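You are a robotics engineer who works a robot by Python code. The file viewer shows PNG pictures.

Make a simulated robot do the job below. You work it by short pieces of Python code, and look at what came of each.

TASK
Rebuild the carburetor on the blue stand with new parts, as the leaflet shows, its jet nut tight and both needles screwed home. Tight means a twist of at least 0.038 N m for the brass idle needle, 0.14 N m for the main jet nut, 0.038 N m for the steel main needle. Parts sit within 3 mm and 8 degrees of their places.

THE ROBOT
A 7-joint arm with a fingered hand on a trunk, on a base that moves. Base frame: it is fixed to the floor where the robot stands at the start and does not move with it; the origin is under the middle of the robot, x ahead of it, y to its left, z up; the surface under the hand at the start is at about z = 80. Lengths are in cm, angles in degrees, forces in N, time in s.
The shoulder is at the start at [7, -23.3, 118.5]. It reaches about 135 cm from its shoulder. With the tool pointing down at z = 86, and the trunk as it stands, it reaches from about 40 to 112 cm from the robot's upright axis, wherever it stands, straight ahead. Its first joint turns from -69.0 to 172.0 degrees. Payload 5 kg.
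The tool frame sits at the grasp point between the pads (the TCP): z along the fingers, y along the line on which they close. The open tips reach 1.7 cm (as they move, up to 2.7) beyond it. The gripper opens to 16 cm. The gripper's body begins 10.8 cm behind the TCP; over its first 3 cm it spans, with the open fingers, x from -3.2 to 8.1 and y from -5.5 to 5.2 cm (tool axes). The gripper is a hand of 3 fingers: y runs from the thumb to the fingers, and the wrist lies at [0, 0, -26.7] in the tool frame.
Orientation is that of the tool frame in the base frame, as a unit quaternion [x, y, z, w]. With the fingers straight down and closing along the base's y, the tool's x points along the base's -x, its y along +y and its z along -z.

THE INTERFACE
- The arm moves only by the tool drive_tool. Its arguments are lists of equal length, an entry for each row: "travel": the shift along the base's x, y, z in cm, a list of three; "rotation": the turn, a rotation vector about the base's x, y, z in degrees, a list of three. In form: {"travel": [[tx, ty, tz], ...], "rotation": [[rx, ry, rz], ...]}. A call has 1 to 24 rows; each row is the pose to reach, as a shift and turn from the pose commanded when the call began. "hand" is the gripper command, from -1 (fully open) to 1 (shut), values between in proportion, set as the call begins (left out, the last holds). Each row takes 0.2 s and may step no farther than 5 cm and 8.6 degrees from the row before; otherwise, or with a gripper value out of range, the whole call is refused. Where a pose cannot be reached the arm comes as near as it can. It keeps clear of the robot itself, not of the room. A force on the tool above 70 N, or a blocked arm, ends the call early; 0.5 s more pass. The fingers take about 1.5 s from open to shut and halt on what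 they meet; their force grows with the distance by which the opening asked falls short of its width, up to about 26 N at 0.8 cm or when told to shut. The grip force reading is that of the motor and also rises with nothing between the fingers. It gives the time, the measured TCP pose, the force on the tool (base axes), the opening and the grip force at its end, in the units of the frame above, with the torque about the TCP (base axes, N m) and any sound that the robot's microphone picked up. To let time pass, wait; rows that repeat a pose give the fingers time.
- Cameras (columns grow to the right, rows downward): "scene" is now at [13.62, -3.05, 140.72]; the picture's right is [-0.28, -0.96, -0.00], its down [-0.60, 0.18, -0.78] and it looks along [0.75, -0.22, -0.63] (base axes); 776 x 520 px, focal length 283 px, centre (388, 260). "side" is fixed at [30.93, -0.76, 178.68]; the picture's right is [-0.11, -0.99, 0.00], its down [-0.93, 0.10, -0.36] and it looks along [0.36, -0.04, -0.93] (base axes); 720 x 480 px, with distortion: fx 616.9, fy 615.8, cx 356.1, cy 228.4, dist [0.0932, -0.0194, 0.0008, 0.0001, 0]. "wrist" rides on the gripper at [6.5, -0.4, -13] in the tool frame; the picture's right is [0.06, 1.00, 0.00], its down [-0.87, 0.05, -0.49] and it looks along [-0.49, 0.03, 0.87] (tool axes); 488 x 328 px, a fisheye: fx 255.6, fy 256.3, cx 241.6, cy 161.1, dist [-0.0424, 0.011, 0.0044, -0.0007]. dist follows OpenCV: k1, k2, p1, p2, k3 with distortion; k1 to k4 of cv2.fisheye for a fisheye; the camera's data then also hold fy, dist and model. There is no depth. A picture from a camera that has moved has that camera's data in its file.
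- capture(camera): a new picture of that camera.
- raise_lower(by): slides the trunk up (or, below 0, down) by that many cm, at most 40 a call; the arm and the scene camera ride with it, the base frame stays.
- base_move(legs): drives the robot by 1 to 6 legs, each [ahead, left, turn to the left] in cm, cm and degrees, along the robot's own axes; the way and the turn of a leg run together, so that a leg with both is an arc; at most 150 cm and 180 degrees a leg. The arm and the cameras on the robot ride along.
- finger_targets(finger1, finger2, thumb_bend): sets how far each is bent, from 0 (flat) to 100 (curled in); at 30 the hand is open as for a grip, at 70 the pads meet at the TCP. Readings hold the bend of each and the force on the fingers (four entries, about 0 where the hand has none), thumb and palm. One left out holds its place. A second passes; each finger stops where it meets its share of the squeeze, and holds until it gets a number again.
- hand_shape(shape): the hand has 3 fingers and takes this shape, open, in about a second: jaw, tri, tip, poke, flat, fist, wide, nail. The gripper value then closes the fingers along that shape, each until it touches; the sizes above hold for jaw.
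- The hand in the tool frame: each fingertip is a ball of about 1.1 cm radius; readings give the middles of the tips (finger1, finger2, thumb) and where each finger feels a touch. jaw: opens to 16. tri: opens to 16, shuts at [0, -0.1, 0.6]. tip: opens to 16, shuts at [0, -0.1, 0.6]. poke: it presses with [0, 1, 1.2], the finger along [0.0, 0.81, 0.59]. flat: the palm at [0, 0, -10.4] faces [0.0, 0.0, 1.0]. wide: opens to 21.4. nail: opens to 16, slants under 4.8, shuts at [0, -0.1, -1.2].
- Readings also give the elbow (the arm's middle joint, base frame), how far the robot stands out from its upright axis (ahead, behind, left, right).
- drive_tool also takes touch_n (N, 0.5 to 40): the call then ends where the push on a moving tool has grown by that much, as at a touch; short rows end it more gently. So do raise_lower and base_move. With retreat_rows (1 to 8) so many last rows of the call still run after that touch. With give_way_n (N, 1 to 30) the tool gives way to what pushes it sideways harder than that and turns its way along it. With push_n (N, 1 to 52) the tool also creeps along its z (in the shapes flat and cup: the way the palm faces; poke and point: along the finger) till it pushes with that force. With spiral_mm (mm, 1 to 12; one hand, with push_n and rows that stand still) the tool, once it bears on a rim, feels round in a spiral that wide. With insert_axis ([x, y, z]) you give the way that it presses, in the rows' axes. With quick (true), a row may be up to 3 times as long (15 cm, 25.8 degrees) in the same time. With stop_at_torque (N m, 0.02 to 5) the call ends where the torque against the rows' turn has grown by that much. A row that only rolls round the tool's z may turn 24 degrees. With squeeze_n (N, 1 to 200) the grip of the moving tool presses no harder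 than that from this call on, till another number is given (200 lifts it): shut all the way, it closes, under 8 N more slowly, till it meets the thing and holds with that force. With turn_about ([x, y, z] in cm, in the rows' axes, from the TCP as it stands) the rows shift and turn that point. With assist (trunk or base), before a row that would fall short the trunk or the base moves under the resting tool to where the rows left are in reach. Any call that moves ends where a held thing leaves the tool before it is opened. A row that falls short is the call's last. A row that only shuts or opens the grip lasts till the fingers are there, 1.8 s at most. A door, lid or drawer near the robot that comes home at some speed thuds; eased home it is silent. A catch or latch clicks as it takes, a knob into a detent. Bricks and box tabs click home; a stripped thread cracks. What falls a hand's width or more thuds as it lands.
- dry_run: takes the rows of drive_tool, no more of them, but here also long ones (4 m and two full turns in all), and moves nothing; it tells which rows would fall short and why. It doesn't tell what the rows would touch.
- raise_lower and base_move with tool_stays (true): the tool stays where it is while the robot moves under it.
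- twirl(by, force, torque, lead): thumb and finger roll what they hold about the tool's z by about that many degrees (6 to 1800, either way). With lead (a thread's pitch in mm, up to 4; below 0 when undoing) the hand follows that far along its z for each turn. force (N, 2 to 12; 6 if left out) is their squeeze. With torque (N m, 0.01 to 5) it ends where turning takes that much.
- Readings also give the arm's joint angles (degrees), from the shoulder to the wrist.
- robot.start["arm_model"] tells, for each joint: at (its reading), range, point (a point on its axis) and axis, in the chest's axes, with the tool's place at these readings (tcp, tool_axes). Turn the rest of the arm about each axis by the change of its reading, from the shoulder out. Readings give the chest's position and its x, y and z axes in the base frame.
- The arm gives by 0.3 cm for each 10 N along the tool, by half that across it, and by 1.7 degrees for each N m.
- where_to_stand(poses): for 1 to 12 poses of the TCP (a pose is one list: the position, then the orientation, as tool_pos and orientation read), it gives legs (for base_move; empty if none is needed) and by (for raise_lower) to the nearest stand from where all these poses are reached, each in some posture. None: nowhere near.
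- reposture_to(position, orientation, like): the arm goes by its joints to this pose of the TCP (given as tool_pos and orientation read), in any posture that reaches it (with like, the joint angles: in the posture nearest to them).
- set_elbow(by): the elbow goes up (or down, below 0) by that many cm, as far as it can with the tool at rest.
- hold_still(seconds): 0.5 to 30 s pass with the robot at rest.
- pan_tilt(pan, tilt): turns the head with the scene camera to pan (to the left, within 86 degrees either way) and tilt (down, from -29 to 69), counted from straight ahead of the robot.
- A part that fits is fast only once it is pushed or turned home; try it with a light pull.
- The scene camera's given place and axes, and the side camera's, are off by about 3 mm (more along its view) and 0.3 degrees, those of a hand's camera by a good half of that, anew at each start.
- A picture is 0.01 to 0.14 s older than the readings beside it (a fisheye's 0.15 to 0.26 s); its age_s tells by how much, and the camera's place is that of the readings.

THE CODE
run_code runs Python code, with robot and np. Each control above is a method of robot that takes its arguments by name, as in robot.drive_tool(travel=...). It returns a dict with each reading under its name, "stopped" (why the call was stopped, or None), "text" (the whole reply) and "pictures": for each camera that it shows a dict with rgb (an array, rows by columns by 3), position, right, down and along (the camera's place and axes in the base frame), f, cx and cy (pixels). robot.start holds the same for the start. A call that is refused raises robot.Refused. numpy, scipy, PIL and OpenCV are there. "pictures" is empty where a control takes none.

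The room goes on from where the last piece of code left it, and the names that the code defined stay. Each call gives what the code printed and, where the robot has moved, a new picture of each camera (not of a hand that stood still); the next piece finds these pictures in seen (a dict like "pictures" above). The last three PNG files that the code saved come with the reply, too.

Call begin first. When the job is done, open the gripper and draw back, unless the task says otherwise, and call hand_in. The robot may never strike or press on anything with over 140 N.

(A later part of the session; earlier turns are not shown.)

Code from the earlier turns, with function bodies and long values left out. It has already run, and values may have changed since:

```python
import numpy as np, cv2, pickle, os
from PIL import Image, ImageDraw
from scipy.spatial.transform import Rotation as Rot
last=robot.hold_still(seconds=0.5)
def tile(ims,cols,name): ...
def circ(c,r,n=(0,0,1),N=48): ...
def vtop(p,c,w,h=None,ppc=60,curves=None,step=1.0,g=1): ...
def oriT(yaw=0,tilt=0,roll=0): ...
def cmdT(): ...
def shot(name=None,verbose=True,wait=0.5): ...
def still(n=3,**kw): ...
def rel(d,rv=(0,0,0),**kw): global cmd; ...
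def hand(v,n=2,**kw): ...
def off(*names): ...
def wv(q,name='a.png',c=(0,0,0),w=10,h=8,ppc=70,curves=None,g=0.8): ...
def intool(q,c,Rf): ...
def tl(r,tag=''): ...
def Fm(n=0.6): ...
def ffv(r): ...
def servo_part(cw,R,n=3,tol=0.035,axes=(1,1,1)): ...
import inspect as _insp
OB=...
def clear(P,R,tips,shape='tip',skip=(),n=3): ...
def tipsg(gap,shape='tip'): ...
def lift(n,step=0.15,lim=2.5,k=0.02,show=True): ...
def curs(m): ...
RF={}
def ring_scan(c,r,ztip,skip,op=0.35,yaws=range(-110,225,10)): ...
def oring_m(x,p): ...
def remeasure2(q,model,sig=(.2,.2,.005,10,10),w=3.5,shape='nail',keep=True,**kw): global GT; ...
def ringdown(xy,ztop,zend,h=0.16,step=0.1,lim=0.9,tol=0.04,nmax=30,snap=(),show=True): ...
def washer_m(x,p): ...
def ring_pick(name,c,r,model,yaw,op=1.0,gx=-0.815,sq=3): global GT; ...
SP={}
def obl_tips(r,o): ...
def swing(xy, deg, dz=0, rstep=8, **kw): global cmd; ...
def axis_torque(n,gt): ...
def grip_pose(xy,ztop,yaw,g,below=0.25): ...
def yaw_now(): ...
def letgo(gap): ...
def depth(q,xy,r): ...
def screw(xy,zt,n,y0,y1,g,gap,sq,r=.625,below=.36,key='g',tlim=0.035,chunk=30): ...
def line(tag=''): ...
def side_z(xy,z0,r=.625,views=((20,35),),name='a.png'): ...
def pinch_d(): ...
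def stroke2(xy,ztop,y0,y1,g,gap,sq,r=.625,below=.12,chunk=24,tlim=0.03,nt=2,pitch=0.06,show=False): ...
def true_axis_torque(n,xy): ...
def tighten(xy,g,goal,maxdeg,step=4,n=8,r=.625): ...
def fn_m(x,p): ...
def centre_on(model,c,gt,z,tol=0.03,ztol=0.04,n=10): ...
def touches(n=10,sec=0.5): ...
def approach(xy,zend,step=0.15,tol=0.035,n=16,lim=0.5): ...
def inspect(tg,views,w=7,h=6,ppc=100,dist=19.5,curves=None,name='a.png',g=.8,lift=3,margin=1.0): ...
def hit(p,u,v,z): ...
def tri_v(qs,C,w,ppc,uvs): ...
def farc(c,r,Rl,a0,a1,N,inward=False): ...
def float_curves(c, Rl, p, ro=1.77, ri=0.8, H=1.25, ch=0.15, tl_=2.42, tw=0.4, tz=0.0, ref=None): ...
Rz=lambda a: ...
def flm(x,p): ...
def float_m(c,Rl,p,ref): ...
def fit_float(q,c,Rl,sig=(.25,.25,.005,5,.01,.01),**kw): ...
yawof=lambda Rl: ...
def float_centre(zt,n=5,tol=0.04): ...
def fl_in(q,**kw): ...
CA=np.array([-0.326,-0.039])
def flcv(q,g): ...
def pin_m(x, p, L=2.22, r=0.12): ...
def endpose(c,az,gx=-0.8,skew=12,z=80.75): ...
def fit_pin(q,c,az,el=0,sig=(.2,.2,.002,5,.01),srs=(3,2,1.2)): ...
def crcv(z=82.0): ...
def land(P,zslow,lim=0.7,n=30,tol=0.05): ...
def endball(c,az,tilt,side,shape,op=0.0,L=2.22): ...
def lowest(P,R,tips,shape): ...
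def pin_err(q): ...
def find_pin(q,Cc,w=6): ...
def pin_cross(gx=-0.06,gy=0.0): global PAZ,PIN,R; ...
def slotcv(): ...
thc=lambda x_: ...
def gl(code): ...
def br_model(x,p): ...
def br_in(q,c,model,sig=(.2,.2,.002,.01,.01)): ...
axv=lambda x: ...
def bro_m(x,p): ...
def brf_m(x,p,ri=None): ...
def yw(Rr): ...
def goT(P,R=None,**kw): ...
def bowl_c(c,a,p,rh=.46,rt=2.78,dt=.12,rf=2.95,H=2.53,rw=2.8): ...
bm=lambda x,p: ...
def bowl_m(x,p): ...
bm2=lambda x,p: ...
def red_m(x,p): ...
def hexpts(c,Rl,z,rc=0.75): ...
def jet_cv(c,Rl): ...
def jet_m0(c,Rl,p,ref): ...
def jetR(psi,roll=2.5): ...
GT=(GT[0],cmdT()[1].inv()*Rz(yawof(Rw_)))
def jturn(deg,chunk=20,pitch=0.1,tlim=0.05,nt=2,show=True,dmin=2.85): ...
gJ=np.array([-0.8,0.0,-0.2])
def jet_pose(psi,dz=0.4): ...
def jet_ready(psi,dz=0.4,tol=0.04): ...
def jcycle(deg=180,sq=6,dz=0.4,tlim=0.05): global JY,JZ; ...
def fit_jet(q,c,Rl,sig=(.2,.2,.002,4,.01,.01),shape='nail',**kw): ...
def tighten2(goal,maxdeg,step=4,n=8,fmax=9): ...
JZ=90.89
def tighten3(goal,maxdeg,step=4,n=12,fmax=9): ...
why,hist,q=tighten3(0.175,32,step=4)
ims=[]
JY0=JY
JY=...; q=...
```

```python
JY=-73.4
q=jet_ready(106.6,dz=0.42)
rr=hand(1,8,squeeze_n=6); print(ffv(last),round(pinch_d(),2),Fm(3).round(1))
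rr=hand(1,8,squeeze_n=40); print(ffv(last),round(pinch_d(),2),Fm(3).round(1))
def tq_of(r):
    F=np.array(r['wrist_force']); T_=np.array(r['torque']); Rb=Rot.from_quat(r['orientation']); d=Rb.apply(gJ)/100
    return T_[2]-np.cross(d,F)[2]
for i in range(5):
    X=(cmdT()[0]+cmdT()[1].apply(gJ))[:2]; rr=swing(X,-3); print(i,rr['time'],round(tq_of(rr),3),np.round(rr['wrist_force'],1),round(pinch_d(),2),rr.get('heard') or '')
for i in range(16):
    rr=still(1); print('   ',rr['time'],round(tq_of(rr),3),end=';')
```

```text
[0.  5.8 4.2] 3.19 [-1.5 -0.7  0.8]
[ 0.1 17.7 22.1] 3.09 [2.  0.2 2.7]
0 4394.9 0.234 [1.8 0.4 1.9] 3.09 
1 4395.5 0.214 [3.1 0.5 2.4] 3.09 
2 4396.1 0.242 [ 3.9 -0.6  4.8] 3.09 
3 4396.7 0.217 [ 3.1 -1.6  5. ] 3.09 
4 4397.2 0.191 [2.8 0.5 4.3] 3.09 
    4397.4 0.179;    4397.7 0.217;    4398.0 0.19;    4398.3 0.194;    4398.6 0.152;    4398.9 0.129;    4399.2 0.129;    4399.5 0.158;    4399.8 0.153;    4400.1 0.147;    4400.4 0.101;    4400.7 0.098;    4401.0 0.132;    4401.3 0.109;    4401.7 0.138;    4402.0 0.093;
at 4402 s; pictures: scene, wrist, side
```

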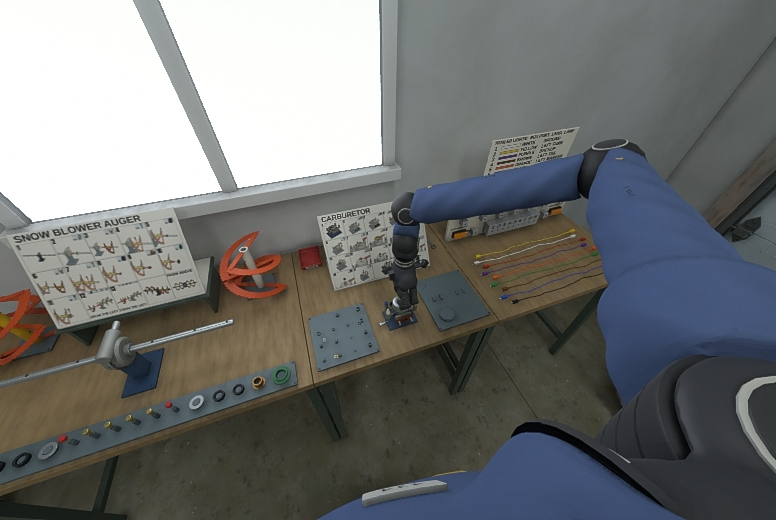

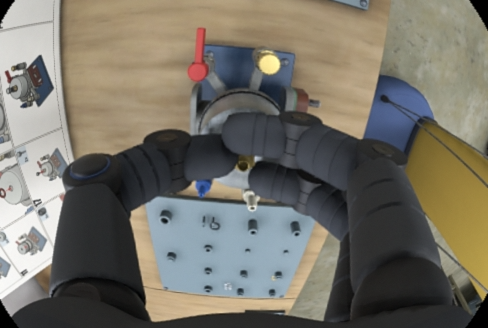

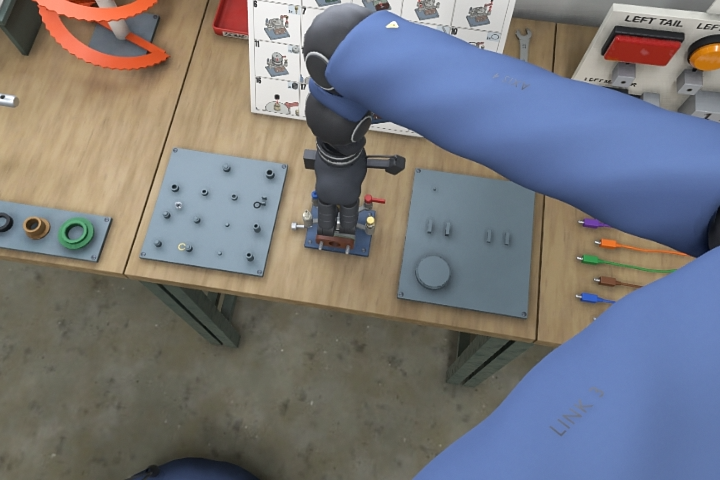

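```python
rr=hand(1,3,squeeze_n=4); letgo(1.5)
q=jet_ready(90,dz=0.4); JY=-85
for k in range(3):
    c,Rl,cv,g_=fit_jet(q,[*CA,JZ],Rz(JY),sig=(.003,.003,.2,12,.01,.01)); JY=yawof(Rl)
wv(q,'a.png',c=(-0.8,0,0),w=6,h=5,ppc=100,curves=cv)
lift(5,1.0)
print(RF); print(SP)
```

```text
jet [-0.35 -0.04 90.86] yaw -79.9 in tool [-0.78  0.03 -0.57] 28
  jet [-0.35 -0.04 90.86] yaw -79.5 in tool [-0.78  0.03 -0.57] 28
  jet [-0.35 -0.04 90.86] yaw -79.5 in tool [-0.78  0.03 -0.57] 28
0 [-0.28 -0.81 91.28] F [ 0.  -0.1  0.1] [0. 0. 0.] gap 1.48   
1 [-0.32 -0.85 92.27] F [ 0.1 -0.1 -0.6] [0.1 0.  0.1] gap 1.48   
2 [-0.33 -0.86 93.42] F [-0.2  0.   0.5] [0.  0.  0.1] gap 1.48   
3 [-0.39 -0.85 94.36] F [ 0.1  0.2 -0.2] [0. 0. 0.] gap 1.48   
4 [-0.35 -0.95 95.23] F [ 0.1 -0.2  0. ] [0.1 0.  0. ] gap 1.48   
{'oA': array([ 1.537, 14.805, 80.977,  0.626,  0.403]), 'oB': array([-3.741, 22.091, 80.992,  0.621,  0.408]), 'wA': array([ 7.378, 16.959, 80.955,  0.682,  0.336]), 'wB': array([-7.94 , 25.425, 80.971,  0.663,  0.363]), 'red': array([-4.812, 30.04 , 80.989,  0.793,  0.444])}
{'spr1': array([-0.838, 27.827, 81.635,  0.371,  0.567]), 'spr2': array([-4.181, 19.046, 81.667,  0.381,  0.56 ])}
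at 4414 s; pictures: scene, wrist, side, a.png
```

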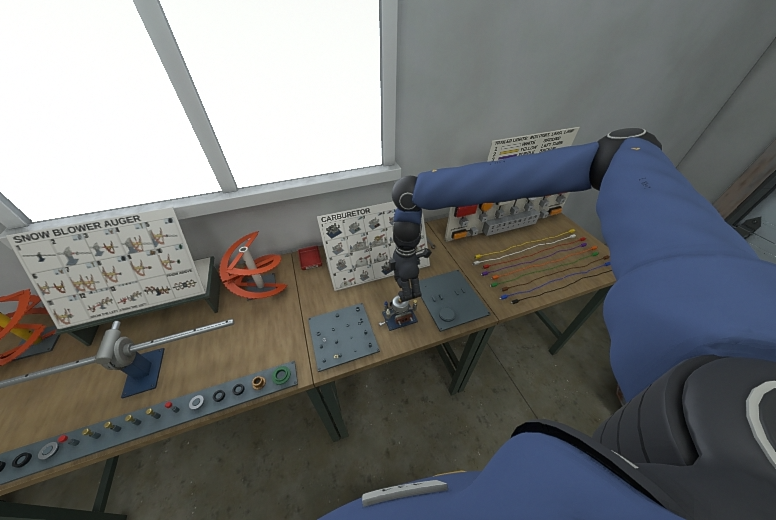

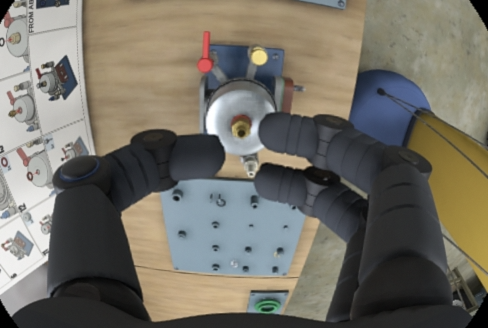

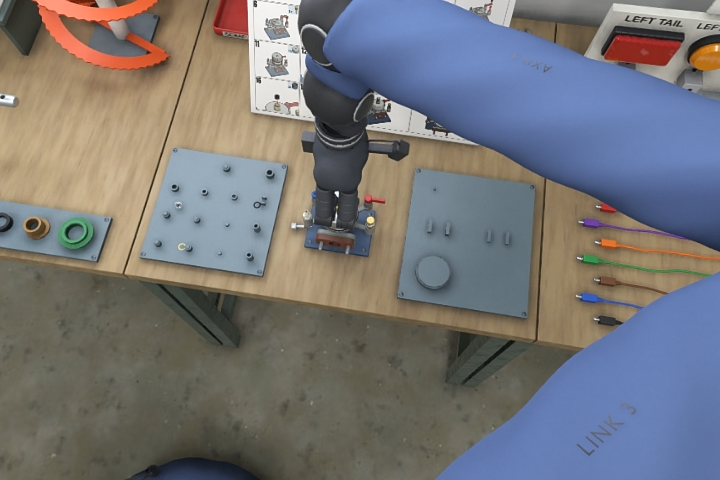

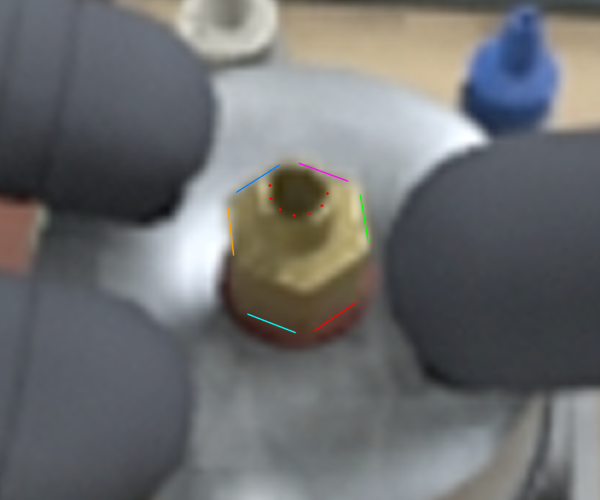

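```python
print([k for k in OB]); print({k:np.round(OB[k],2) for k in OB if 'bowl' in k or 'jet' in k.lower() or 'carb' in k})
OB['jetC']=(CA[0],CA[1],0.75,91.55) if isinstance(list(OB.values())[0],tuple) else np.array([CA[0],CA[1],0.75,91.55])
cvs=jet_cv(np.r_[CA,90.88],Rz(JY))
qs=inspect(np.r_[CA,90.7],[(90,30),(0,30),(180,30)],w=4,h=4,ppc=110,curves=None,dist=17.5)
```

```text
['spr1', 'cradle1', 'cradle2', 'p1', 'p2', 'p3', 'p4', 'p5', 'p7', 'p8', 'rim', 'plate', 'FL', 'NL', 'NR', 'NRs', 'FR', 'lev1', 'lev2', 'lev3', 'lev4', 'spacer0', 'farfl0', 'spacer1', 'farfl1', 'spacer2', 'farfl2', 'spacer3', 'farfl3', 'spacer4', 'farfl4', 'spacer5', 'farfl5', 'holdB', 'FLn', 'FLb', 'holdW', 'NLn', 'NLb', 'oA', 'wB', 'NRspr', 'holdBN', 'NRhead', 'holdF', 'holdSN', 'bring', 'peg', 'rail00', 'rail01', 'rail02', 'rail10', 'rail11', 'rail12', 'rail20', 'rail21', 'rail22', 'rail30', 'rail31', 'rail32', 'SNhead', 'SNsh', 'screwL', 'bowl', 'p3s', 'p4s', 'p5s', 'p7s', 'p8s', 'redw', 'holdJ', 'jetN', 'jetS']
{'bowl': array([-0.33, -0.04,  2.8 , 89.95]), 'jetN': array([-0.33, -0.04,  0.76, 91.35]), 'jetS': array([-0.33, -0.04,  0.38, 92.  ])}
at 4430 s; pictures: scene, wrist, side, a.png
```

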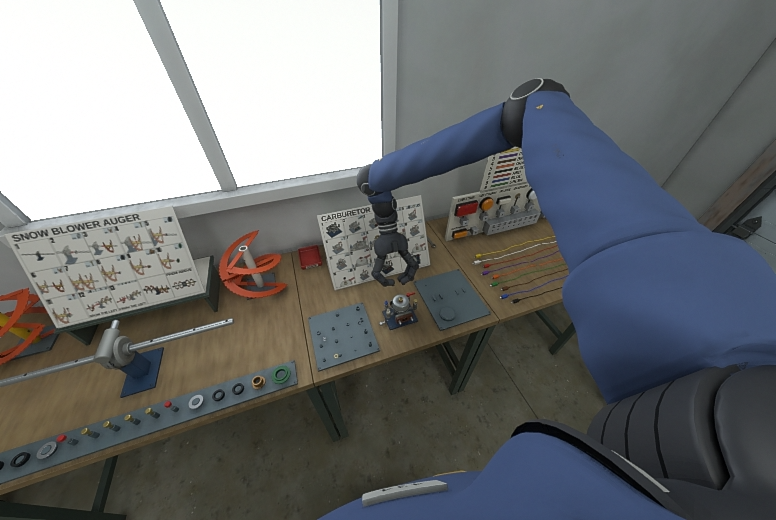

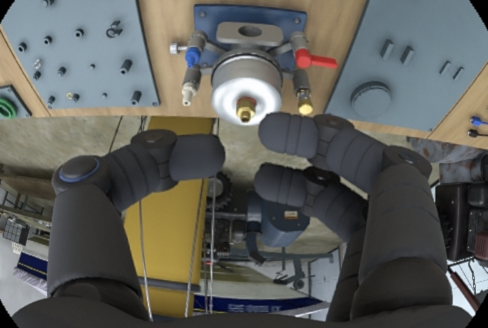

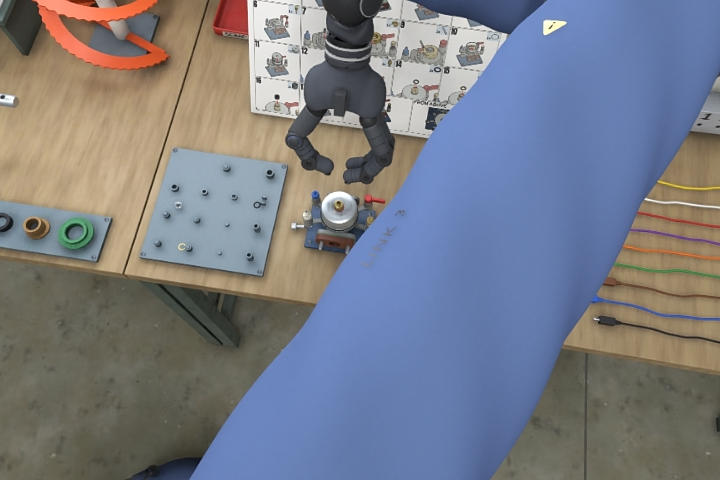

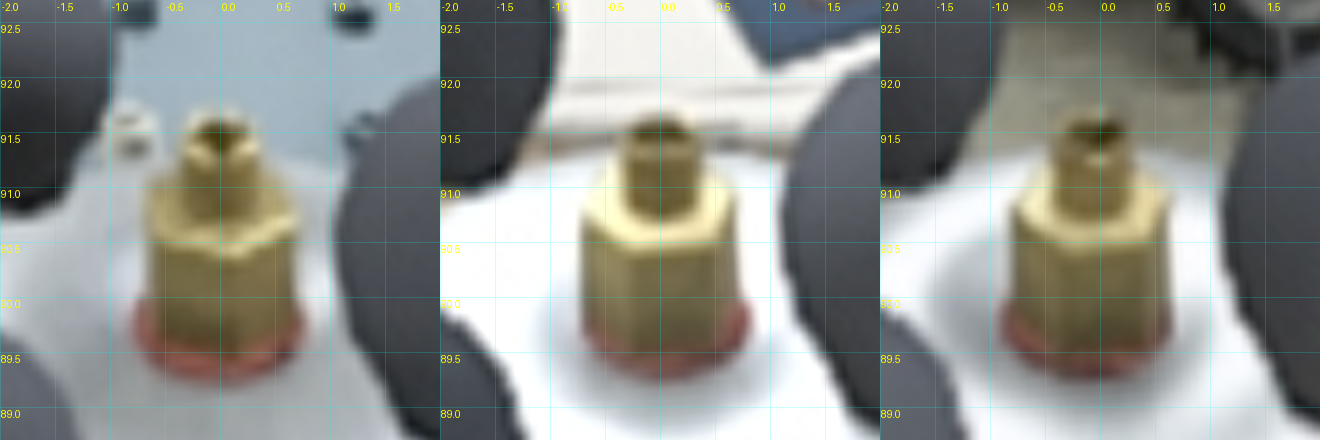

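```python
OB['jetN'][3]=90.9; OB['jetS'][3]=91.5; OB.pop('jetC')
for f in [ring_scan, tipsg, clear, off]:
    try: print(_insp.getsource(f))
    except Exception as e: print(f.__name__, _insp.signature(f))
for k in ['oA','wB','spr1','p7','p7s','p8','p8s','holdSN','holdBN','holdF','holdJ','bring','peg','SNhead','SNsh','plate']: print(k,np.round(OB[k],2))
```

```text
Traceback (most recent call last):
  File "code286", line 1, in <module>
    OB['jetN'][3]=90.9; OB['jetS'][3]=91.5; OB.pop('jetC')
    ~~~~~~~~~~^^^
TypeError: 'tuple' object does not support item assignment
at 4430 s; pictures: none, as the robot has not moved
```

```python
OB['jetN']=(CA[0],CA[1],.76,90.9); OB['jetS']=(CA[0],CA[1],.38,91.5); OB.pop('jetC')
for k in ['oA','wB','spr1','p7','p7s','p8','p8s','holdSN','holdBN','holdF','holdJ','bring','peg','SNhead','SNsh','plate']: print(k,np.round(OB[k],2))
```

```text
oA [ 1.54 14.8   0.63 81.03]
wB [-7.94 25.42  0.66 81.03]
spr1 [-0.84 27.83  0.52 81.85]
p7 [-8.1  29.37  0.54 81.83]
p7s [-8.1  29.37  0.32 82.17]
p8 [-2.9  29.37  0.54 81.83]
p8s [-2.9  29.37  0.32 82.17]
holdSN [-2.9  13.75  0.52 82.8 ]
holdBN [-8.11 13.75  0.52 82.7 ]
holdF [ 2.29 18.95  0.55 81.45]
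holdJ [ 7.5  13.75  0.72 82.1 ]
bring [ -5.85 -16.5    2.9   82.05]
peg [  9.3  -15.05   0.4   81.6 ]
SNhead [-1.07  7.85  0.85 81.5 ]
SNsh [-0.8  6.3  0.6 81. ]
plate [-0.33 -0.04  2.63 87.55]
at 4430 s; pictures: none, as the robot has not moved
```

```python
def clr(name,c,r,yaw,op,gx=-0.815,z=80.74):
    R=oriT(yaw,0); P=np.r_[(np.r_[c[:2],0]-R.apply([gx,0,0]))[:2],z]
    return clear(P,R,tipsg(2*r-1+op+.1,'nail'),'nail',skip=(name,),n=2)
for nm,c,r in [('oA',RF['oA'],.625),('wB',RF['wB'],.66),('spr1',SP['spr1'],.52)]:
    for op in (1.0,0.7,0.5):
        best=sorted([(clr(nm,c,r,y,op)[0],y) for y in range(-100,221,2)],key=lambda o:-o[0][0])
        sel=[]
        for b in best:
            if all(abs(b[1]-s[1])>15 for s in sel): sel.append(b)
            if len(sel)==3: break
        print(nm,op,sel)
```

```text
oA 1.0 [((0.45, 'cradle1', 'f2'), 142), ((0.18, 'holdF', 'f1'), -22), ((0.11, 'cradle2', 'f1'), 158)]
oA 0.7 [((0.36, 'cradle2', 'f1'), 142), ((0.16, 'cradle1', 'th'), -22), ((-0.02, 'cradle2', 'f1'), 158)]
oA 0.5 [((0.32, 'cradle2', 'th'), 140), ((0.11, 'holdF', 'f1'), -24), ((-0.07, 'cradle2', 'f1'), 156)]
wB 1.0 [((0.25, 'p7', 'f1'), -74), ((0.2, 'p4', 'f1'), 106), ((0.2, 'p4', 'f1'), 132)]
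wB 0.7 [((0.27, 'p7', 'f1'), -76), ((0.13, 'p4', 'f1'), 132), ((0.12, 'p5', 'th'), 102)]
wB 0.5 [((0.24, 'p5', 'f2'), -78), ((0.09, 'p4', 'f1'), 132), ((0.07, 'p4', 'f1'), 100)]
spr1 1.0 [((0.17, 'holdB', 'f1'), 210), ((-0.01, 'p8', 'f1'), 34), ((-0.27, 'p8', 'th'), -72)]
spr1 0.7 [((0.11, 'holdB', 'f1'), 208), ((0.0, 'p8', 'f1'), 34), ((-0.26, 'holdW', 'f2'), -70)]
spr1 0.5 [((0.12, 'holdW', 'f1'), 208), ((0.01, 'p8', 'f1'), 34), ((-0.27, 'holdW', 'f2'), -70)]
at 4430 s; pictures: none, as the robot has not moved
```

```python
goT(np.r_[cmdT()[0][:2],99],oriT(170,0))
q=ring_pick('oA',RF['oA'],.625,oring_m,142,op=1.0)
```

```text
clear [(0.42, 'cradle1', 'f1'), (0.43, 'cradle2', 'f1'), (0.5, 'holdSN', 'f2')] (array([  76.,   31., -107.,   96.,  -66.,  -15.,  -78.]), np.True_, np.float64(17.7))
ring [ 1.574 14.819 80.977] 6
 t 4447.2 z 80.78 gap 1.42 gf 0.0 ff [0.1, 0.5, 0.3] touch [None, [-1.45, 1.72, -0.08], [0.0, -1.94, -0.06]] 
  ring in tool [-0.885 -0.019 -0.186]
  ring in tool [-0.89  -0.015 -0.185]
  ring in tool [-0.806  0.015 -0.177]
 t 4450.6 z 80.78 gap 1.36 gf 0.1 ff [0.0, 0.4, 1.3] touch [None, [-1.49, 1.78, -0.03], [-0.07, -1.92, -0.11]] 
 t 4452.8 z 80.78 gap 0.47 gf 2.9 ff [1.4, 3.7, 1.6] touch [[1.15, 0.37, -1.24], [-1.29, 0.99, -0.17], [-0.72, -0.6, -0.24]] 
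 t 4455.8 z 81.51 gap 0.35 gf 3.1 ff [0.8, 1.3, 1.3] touch [[0.92, 0.36, -0.34], [-0.9, 0.5, -0.2], [-0.75, -0.59, -0.16]] 
  fit [ 1.51  14.805 81.641  2.278 -1.726] n 37 med 0.15
  in tool [-0.846 -0.014 -0.185] [ 0.003  0.052 -0.999]
at 4456 s; pictures: scene, wrist, side, a.png
```

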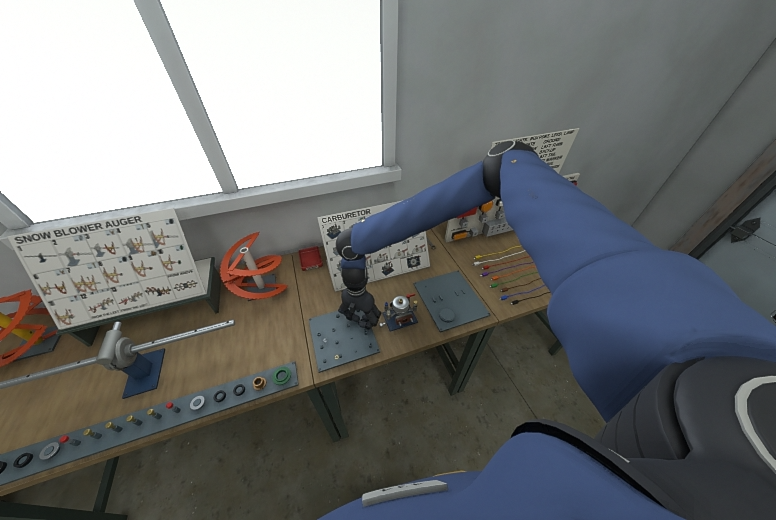

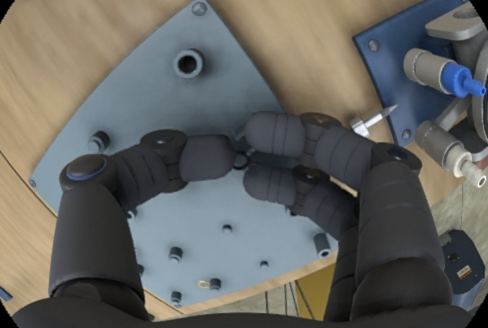

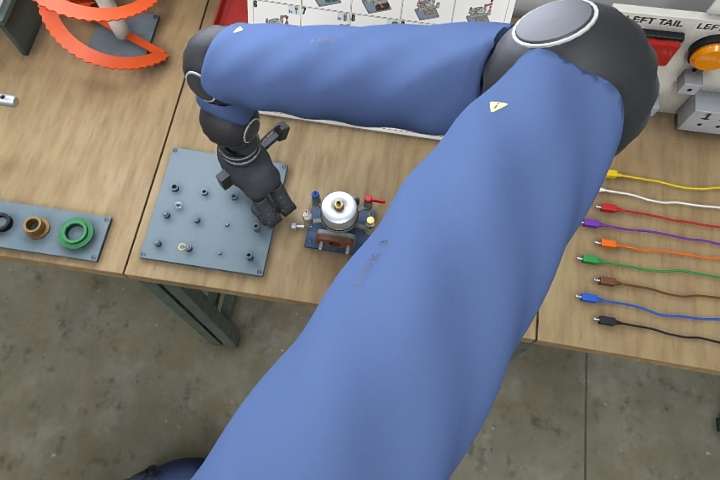

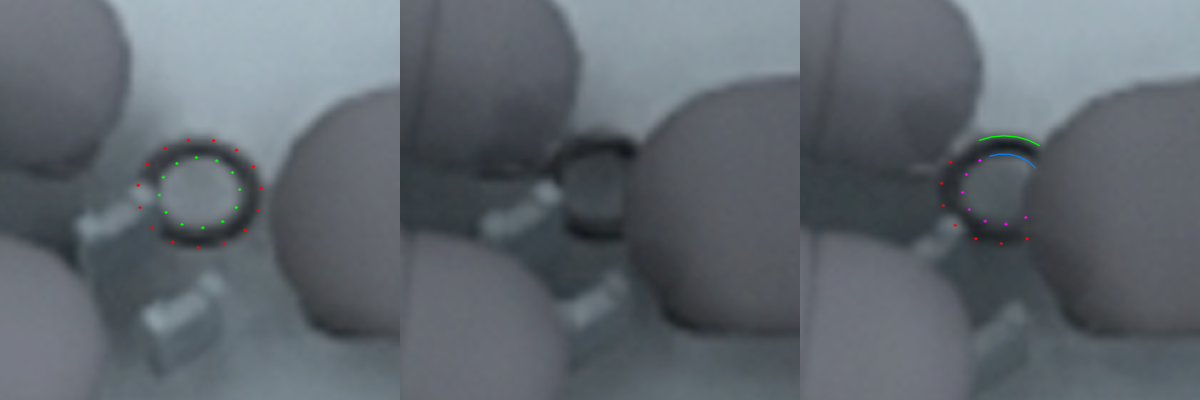

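```python
lift(5,0.25); lift(3,1.0)
q=shot(verbose=False); x,m=remeasure2(q,oring_m); tl(last)
wv(q,'a.png',c=(-.7,0,-.2),w=5,h=4,ppc=100,curves=curs(m(x,q)),g=.7);
```

```text
0 [ 2.1  14.16 81.68] F [-0.4 -0.9 -0.2] [0.8 2.2 2.2] gap 0.37   
1 [ 2.18 14.27 81.88] F [0.  0.1 0.2] [0. 2. 2.] gap 0.36   
2 [ 2.01 14.32 82.26] F [-0.1 -0.2  0.3] [0.  2.  2.1] gap 0.36   
3 [ 2.12 14.31 82.36] F [0.1 0.  0.1] [0.  2.1 1.9] gap 0.36   
4 [ 2.19 14.37 82.69] F [-0.6  0.3 -0.1] [0.1 2.  2. ] gap 0.36   
0 [ 2.16 14.24 83.58] F [ 0.1 -0.1 -0.2] [0.  2.  1.9] gap 0.36   
1 [ 2.16 14.41 84.68] F [-0.2 -0.2 -0.2] [0.1 1.9 1.9] gap 0.36   
2 [ 2.11 14.29 85.57] F [-0.1 -0.1  0.1] [0.  1.5 1.5] gap 0.3   
  fit [ 1.513 14.765 85.856  4.024 -2.438] n 40 med 0.19
  in tool [-0.832  0.01  -0.185] [ 0.012  0.084 -0.996]
 t 4465.0 z 85.57 gap 0.3 gf 3.2 ff [0.0, 1.5, 1.5] touch [None, [-0.89, 0.65, -0.17], [-0.67, -0.66, -0.31]]
at 4465 s; pictures: scene, wrist, side, a.png
```

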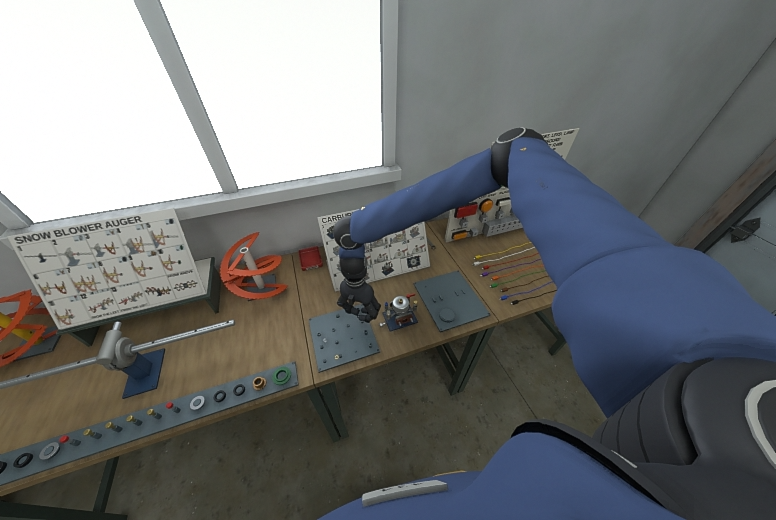

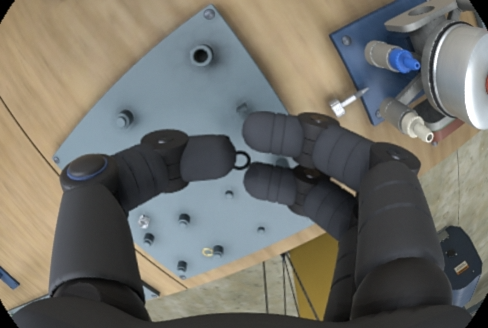

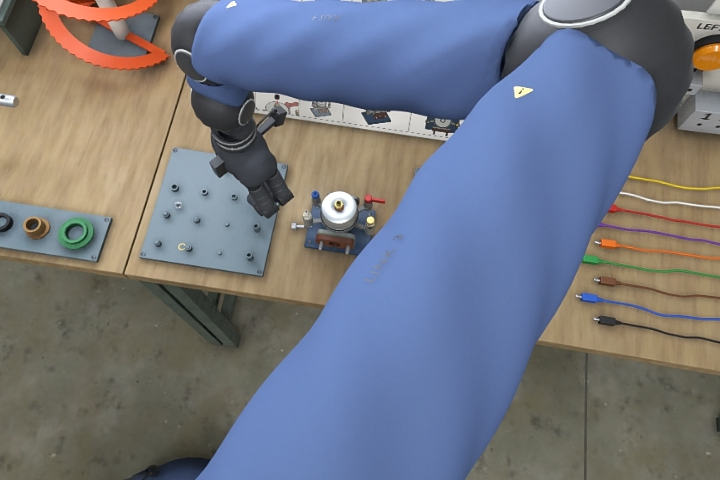

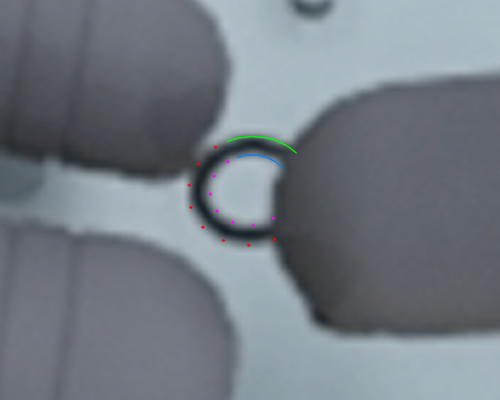

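```python
p0=cmdT()[0]; goT(np.r_[p0[:2],94.5],step=2)
R=oriT(50,0); goT(np.r_[(np.r_[CA,0]-R.apply(GT[0]))[:2],94.5],R,step=2)
q=shot(verbose=False); x,m=remeasure2(q,oring_m)
q=servo_part(np.r_[CA,92.2],R)
x,m=remeasure2(q,oring_m,keep=False)
cv=curs(m(x,q))+[circ(np.r_[CA,91.47],.37,N=20)]
wv(q,'a.png',c=(-.7,0,0),w=5,h=4,ppc=120,curves=cv,g=.7); tl(last)
```

```text
fit [-0.27  -0.058 94.619 -2.747 -1.718] n 37 med 0.25
  in tool [-0.837 -0.023 -0.185] [-0.019  0.056 -0.998]
  part [-0.276 -0.087 92.097] n 55
  part [-0.348  0.003 92.119] n 54
  part [-0.291 -0.002 92.183] n 55
  part [-0.385 -0.048 92.232] n 55
  fit [-0.398 -0.051 92.232  2.015 -2.612] n 37 med 0.27
  in tool [-0.826 -0.015 -0.185] [ 0.054  0.014 -0.998]
 t 4475.9 z 92.0 gap 0.3 gf 2.9 ff [0.0, 2.4, 2.5] touch [None, [-0.95, 0.47, -0.23], [-0.72, -0.62, -0.15]]
at 4476 s; pictures: scene, wrist, side, a.png
```

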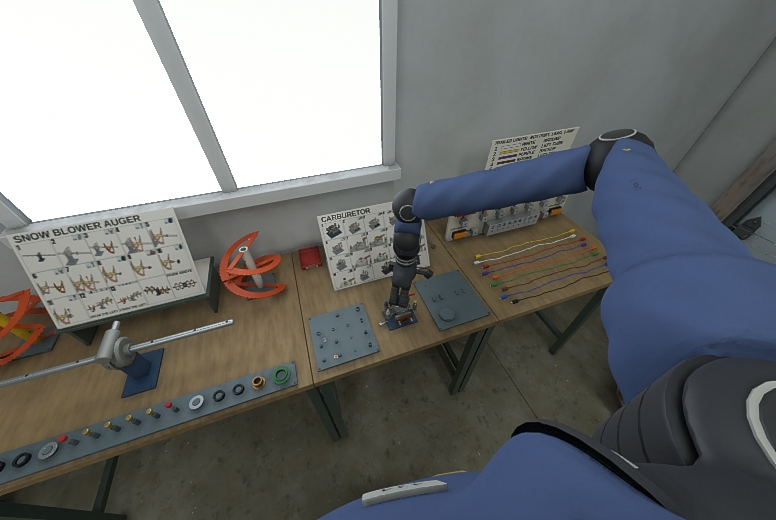

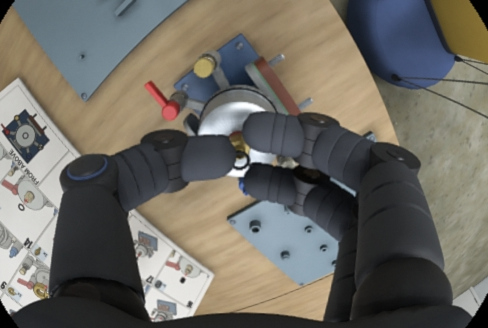

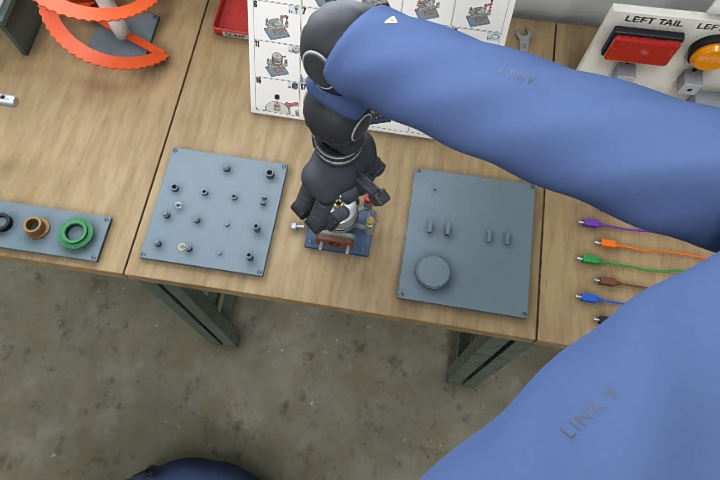

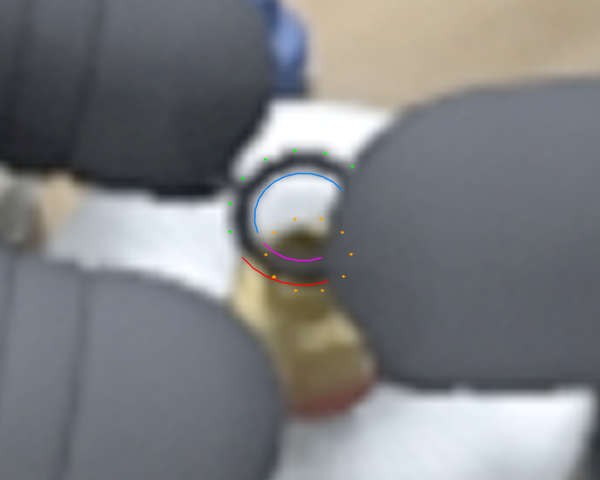

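```python
xyS=np.array(CA)+R.apply([0,0.03,0])[:2]
q,why,ims=ringdown(xyS,91.47,91.0,h=0.12); print(why); tile(ims[-12:],6,'a.png'); tl(last)
```

```text
0 e [ 0.02 -0.02] z 92.01 F [ 0.3 -0.1 -0.1] [0.1 2.5 2.6] 
1 e [-0.05 -0.13] z 91.84 F [-0.1 -0.2  0.1] [0.  2.5 2.5] 
2 e [-0.08  0.04] z 91.78 F [-0.2 -0.2 -0. ] [0.1 2.5 2.5] 
3 e [ 0.03 -0.07] z 91.74 F [-0.  -0.1  0.2] [0.  2.5 2.5] 
4 e [-0.02 -0.  ] z 91.79 F [ 0.2 -0.2 -0.2] [0.1 2.5 2.5] 
5 e [-0.07 -0.  ] z 91.67 F [ 0.1 -0.2  0.1] [0.1 2.5 2.6] 
6 e [0.02 0.05] z 91.68 F [-0.1 -0.1  0.1] [0.1 2.5 2.5] 
7 e [ 0.04 -0.02] z 91.62 F [ 0.2  0.4 -0.2] [0.  2.4 2.6] 
8 e [-0.03 -0.02] z 91.5 F [-0.1 -0.2  0. ] [0.  2.6 2.4] 
9 e [0.02 0.01] z 91.35 F [ 0.  -0.1 -0.3] [0.  2.5 2.4] 
10 e [0.02 0.01] z 91.35 F [-0.   0.3 -0.2] [0.  2.5 2.5] 
11 e [0.05 0.03] z 91.2 F [-0.8 -0.6 -0. ] [0.1 2.4 2.4] 
12 e [0.03 0.03] z 91.12 F [ 0.1 -0.3  0.6] [0.  2.5 2.6] 
13 e [-0.02  0.07] z 91.08 F [ 0.1 -1.3  0.2] [0.  1.9 3.1] 
14 e [-0.04  0.01] z 90.89 F [-1.1  1.3 -0.1] [0.1 2.6 0.7] 
force
 t 4493.0 z 90.65 gap 0.29 gf 3.4 ff [0.1, 2.6, 0.7] touch [None, [-1.0, 0.55, -0.21], [-0.71, -0.46, -0.43]]
at 4493 s; pictures: scene, wrist, side, a.png
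```

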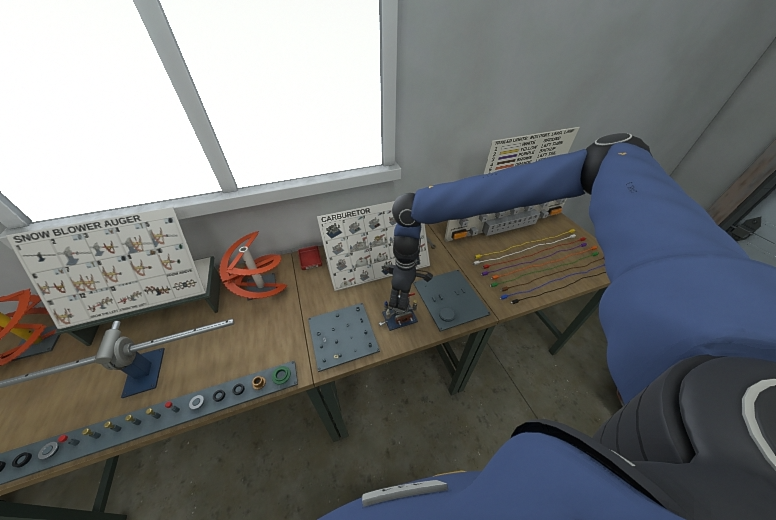

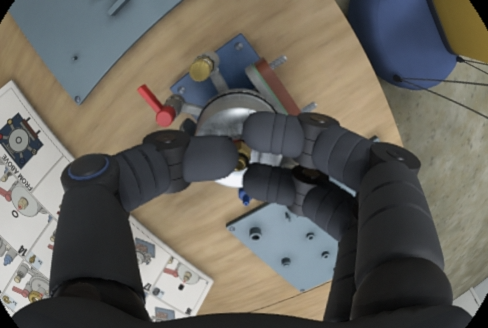

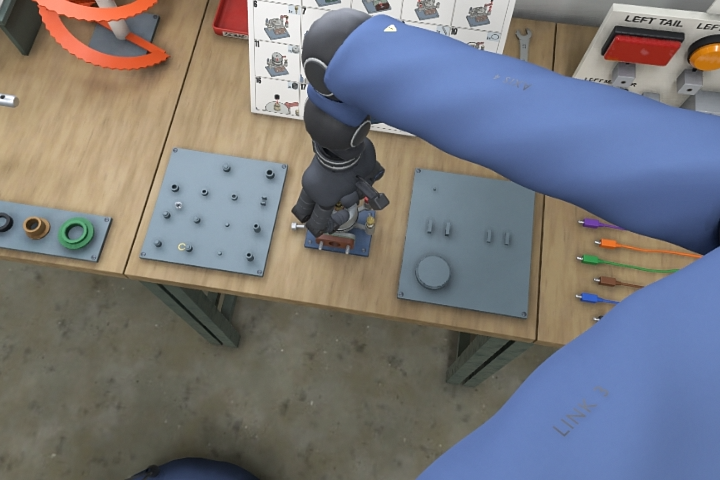

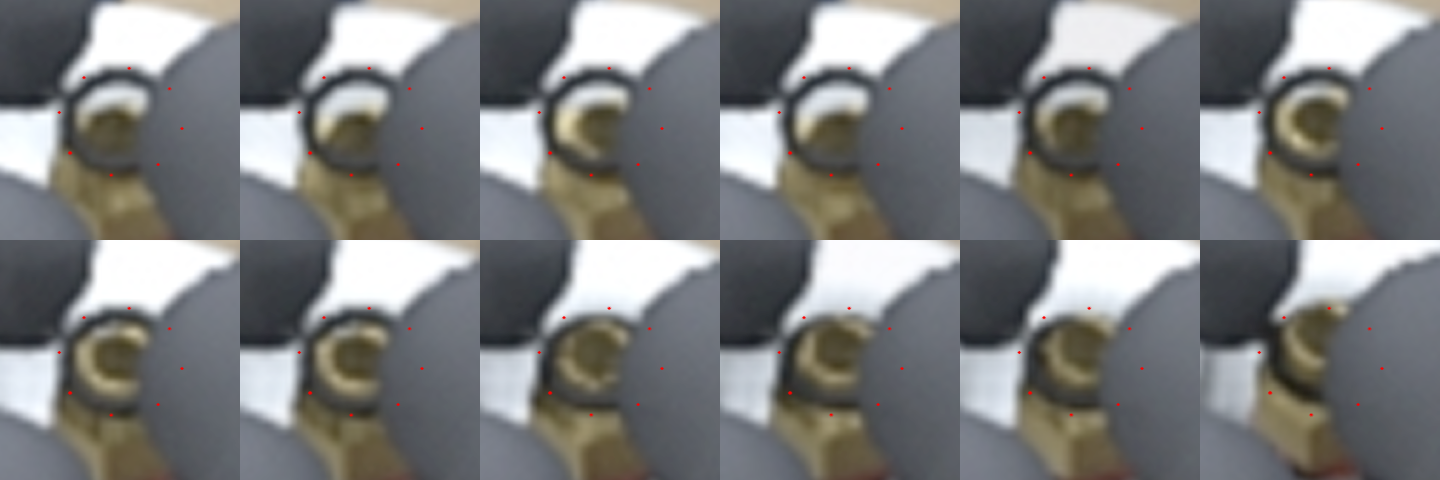

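```python
rr=hand(1,3,squeeze_n=1); letgo(1.3); tl(last)
q=shot(verbose=False); a=wv(q,None,c=(-.7,0,-.2),w=4,h=4,ppc=110,g=.7)
lift(5,0.8)
qs=inspect(np.r_[CA,90.9],[(50,30),(140,30)],w=4,h=4,ppc=110,curves=None,dist=17.5,name='b.png')
Image.fromarray(a).save('a.png')
```

```text
t 4495.6 z 90.73 gap 1.37 gf 0.0 ff [0.0, 0.0, 0.0] touch None 
0 [-1.02 -0.78 91.59] F [ 0.4 -0.2 -0.2] [0.1 0.1 0. ] gap 1.37   
1 [-0.92 -0.7  92.4 ] F [-0.2 -0.  -0.5] [0. 0. 0.] gap 1.37   
2 [-0.92 -0.67 93.16] F [ 0.1 -0.   0.3] [0. 0. 0.] gap 1.37   
3 [-1.02 -0.7  93.91] F [ 0.3 -0.1 -0. ] [0. 0. 0.] gap 1.37   
4 [-1.01 -0.74 94.78] F [ 0.1  0.3 -0.1] [0.  0.1 0.1] gap 1.37
at 4512 s; pictures: scene, wrist, side, b.png, a.png
```

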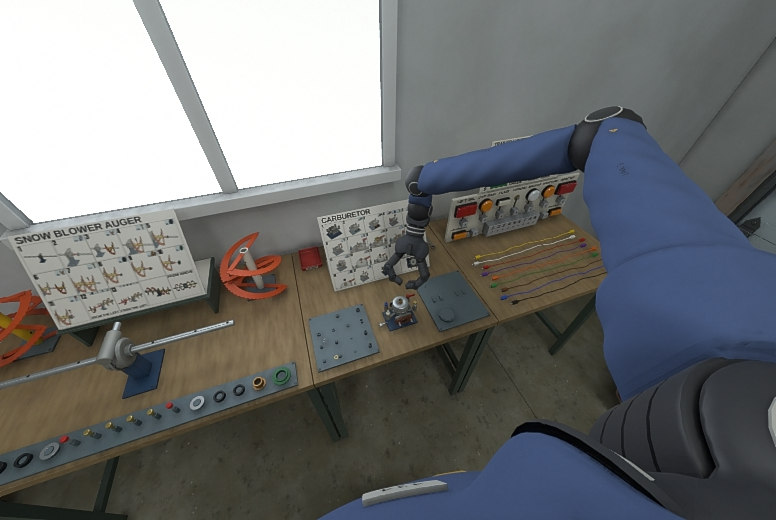

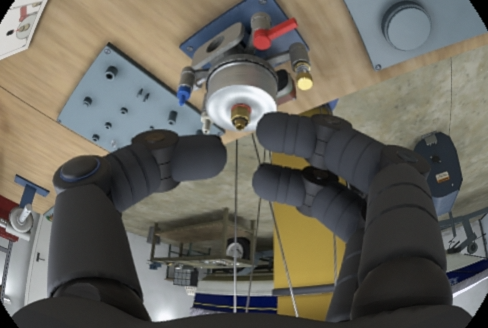

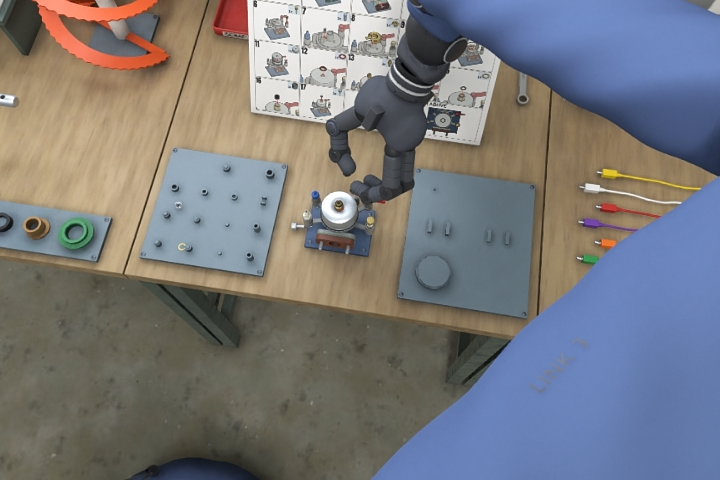

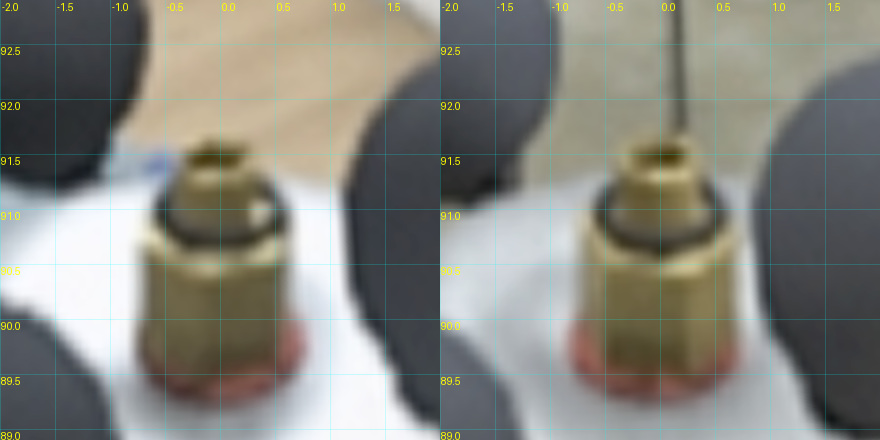

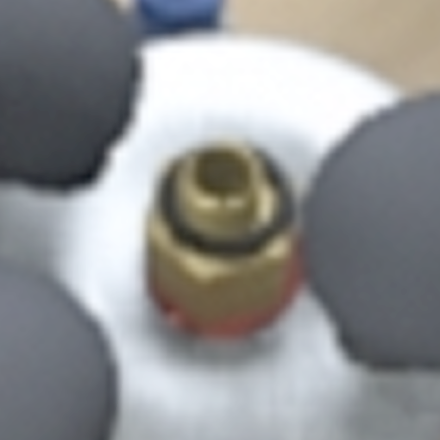

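```python
OB.pop('oA'); OB['jetN']=(CA[0],CA[1],.76,91.1)
goT(np.r_[cmdT()[0][:2],98],oriT(130,0))
goT(np.r_[-4,15,96],oriT(30,0))
q=ring_pick('wB',RF['wB'],.66,washer_m,-75,op=0.85)
```

```text
clear [(0.28, 'p7', 'f1'), (0.37, 'p5', 'f2'), (0.37, 'p8', 'f1')] (array([  72.,   23., -105.,  104.,  -72.,  -22.,  155.]), np.True_, np.float64(12.3))
ring [-7.947 25.371 80.971] 11
 t 4531.6 z 80.74 gap 1.37 gf 0.0 ff [0.1, 0.5, 0.0] touch [None, [-1.48, 1.76, -0.09], None] 
  ring in tool [-0.883  0.089 -0.264]
 t 4533.2 z 80.73 gap 1.3 gf 0.1 ff [0.9, 1.1, 2.5] touch [[1.5, 1.71, -0.12], [-1.54, 1.76, -0.04], [0.0, -1.83, -0.1]] 
 t 4535.2 z 80.91 gap 0.23 gf 3.4 ff [1.2, 5.4, 2.5] touch [[2.4, 0.91, -0.97], [-1.26, 0.88, -0.09], [-0.63, -0.52, -0.24]] 
 t 4538.4 z 81.25 gap 0.01 gf 2.7 ff [0.0, 0.0, 0.0] touch None 
  fit [ -7.86   25.724  81.487   1.816 -51.457] n 14 med 0.08
  in tool [-0.561  0.034 -0.228] [ 0.172 -0.762 -0.624]
at 4538 s; pictures: scene, wrist, side, a.png
```

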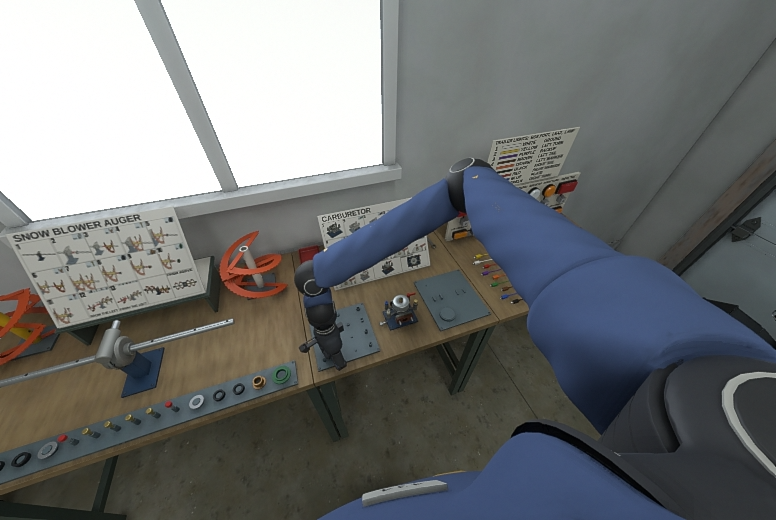

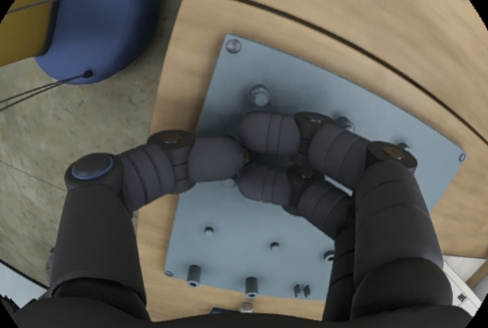

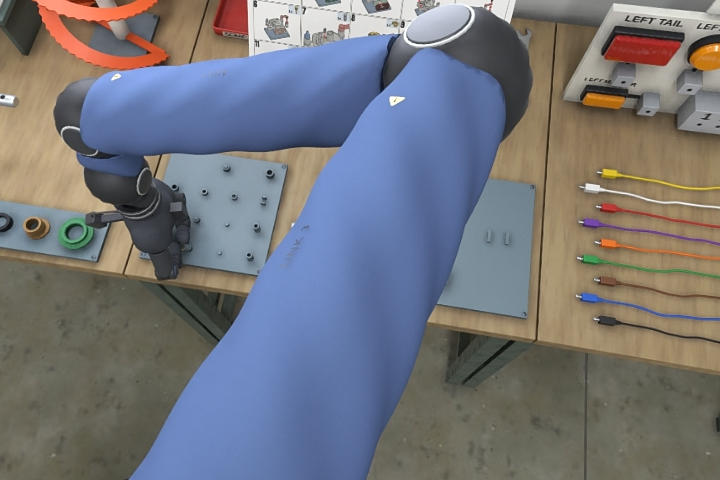

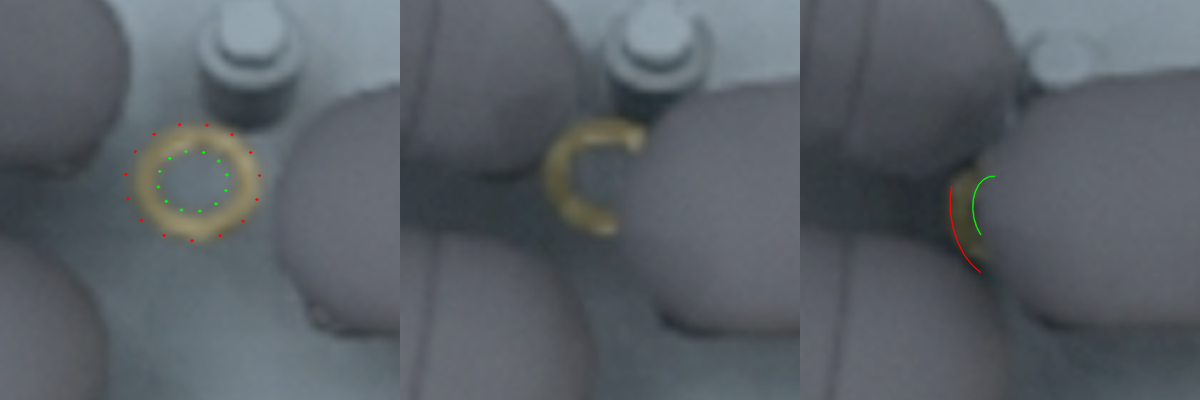

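```python
lift(3,0.6); letgo(1.4); q=shot(verbose=False)
c0=np.array([-7.947,25.371,80.971])
a=vtop(q,c0,6,6,100,[circ(c0,.66,N=20)],step=.5,g=.7); Image.fromarray(a).save('a.png') if isinstance(a,np.ndarray) else a.save('a.png')
for k in ['p4','p5','p5s','p7','p7s','p8']: print(k,np.round(OB[k],2))
```

```text
0 [-7.97 26.19 81.72] F [ 0.1  0.3 -0.2] [0.  0.1 0.1] gap 0.01   
1 [-8.16 26.17 82.47] F [0.  0.6 0.1] [0. 0. 0.] gap 0.01   
2 [-7.97 26.21 83.1 ] F [ 0.1 -0.3 -0.2] [0.  0.1 0. ] gap 0.01   
p4 [-8.1  24.16  0.54 81.83]
p5 [-2.9  24.16  0.54 81.83]
p5s [-2.9  24.16  0.32 82.17]
p7 [-8.1  29.37  0.54 81.83]
p7s [-8.1  29.37  0.32 82.17]
p8 [-2.9  29.37  0.54 81.83]
at 4544 s; pictures: scene, wrist, side, a.png
```

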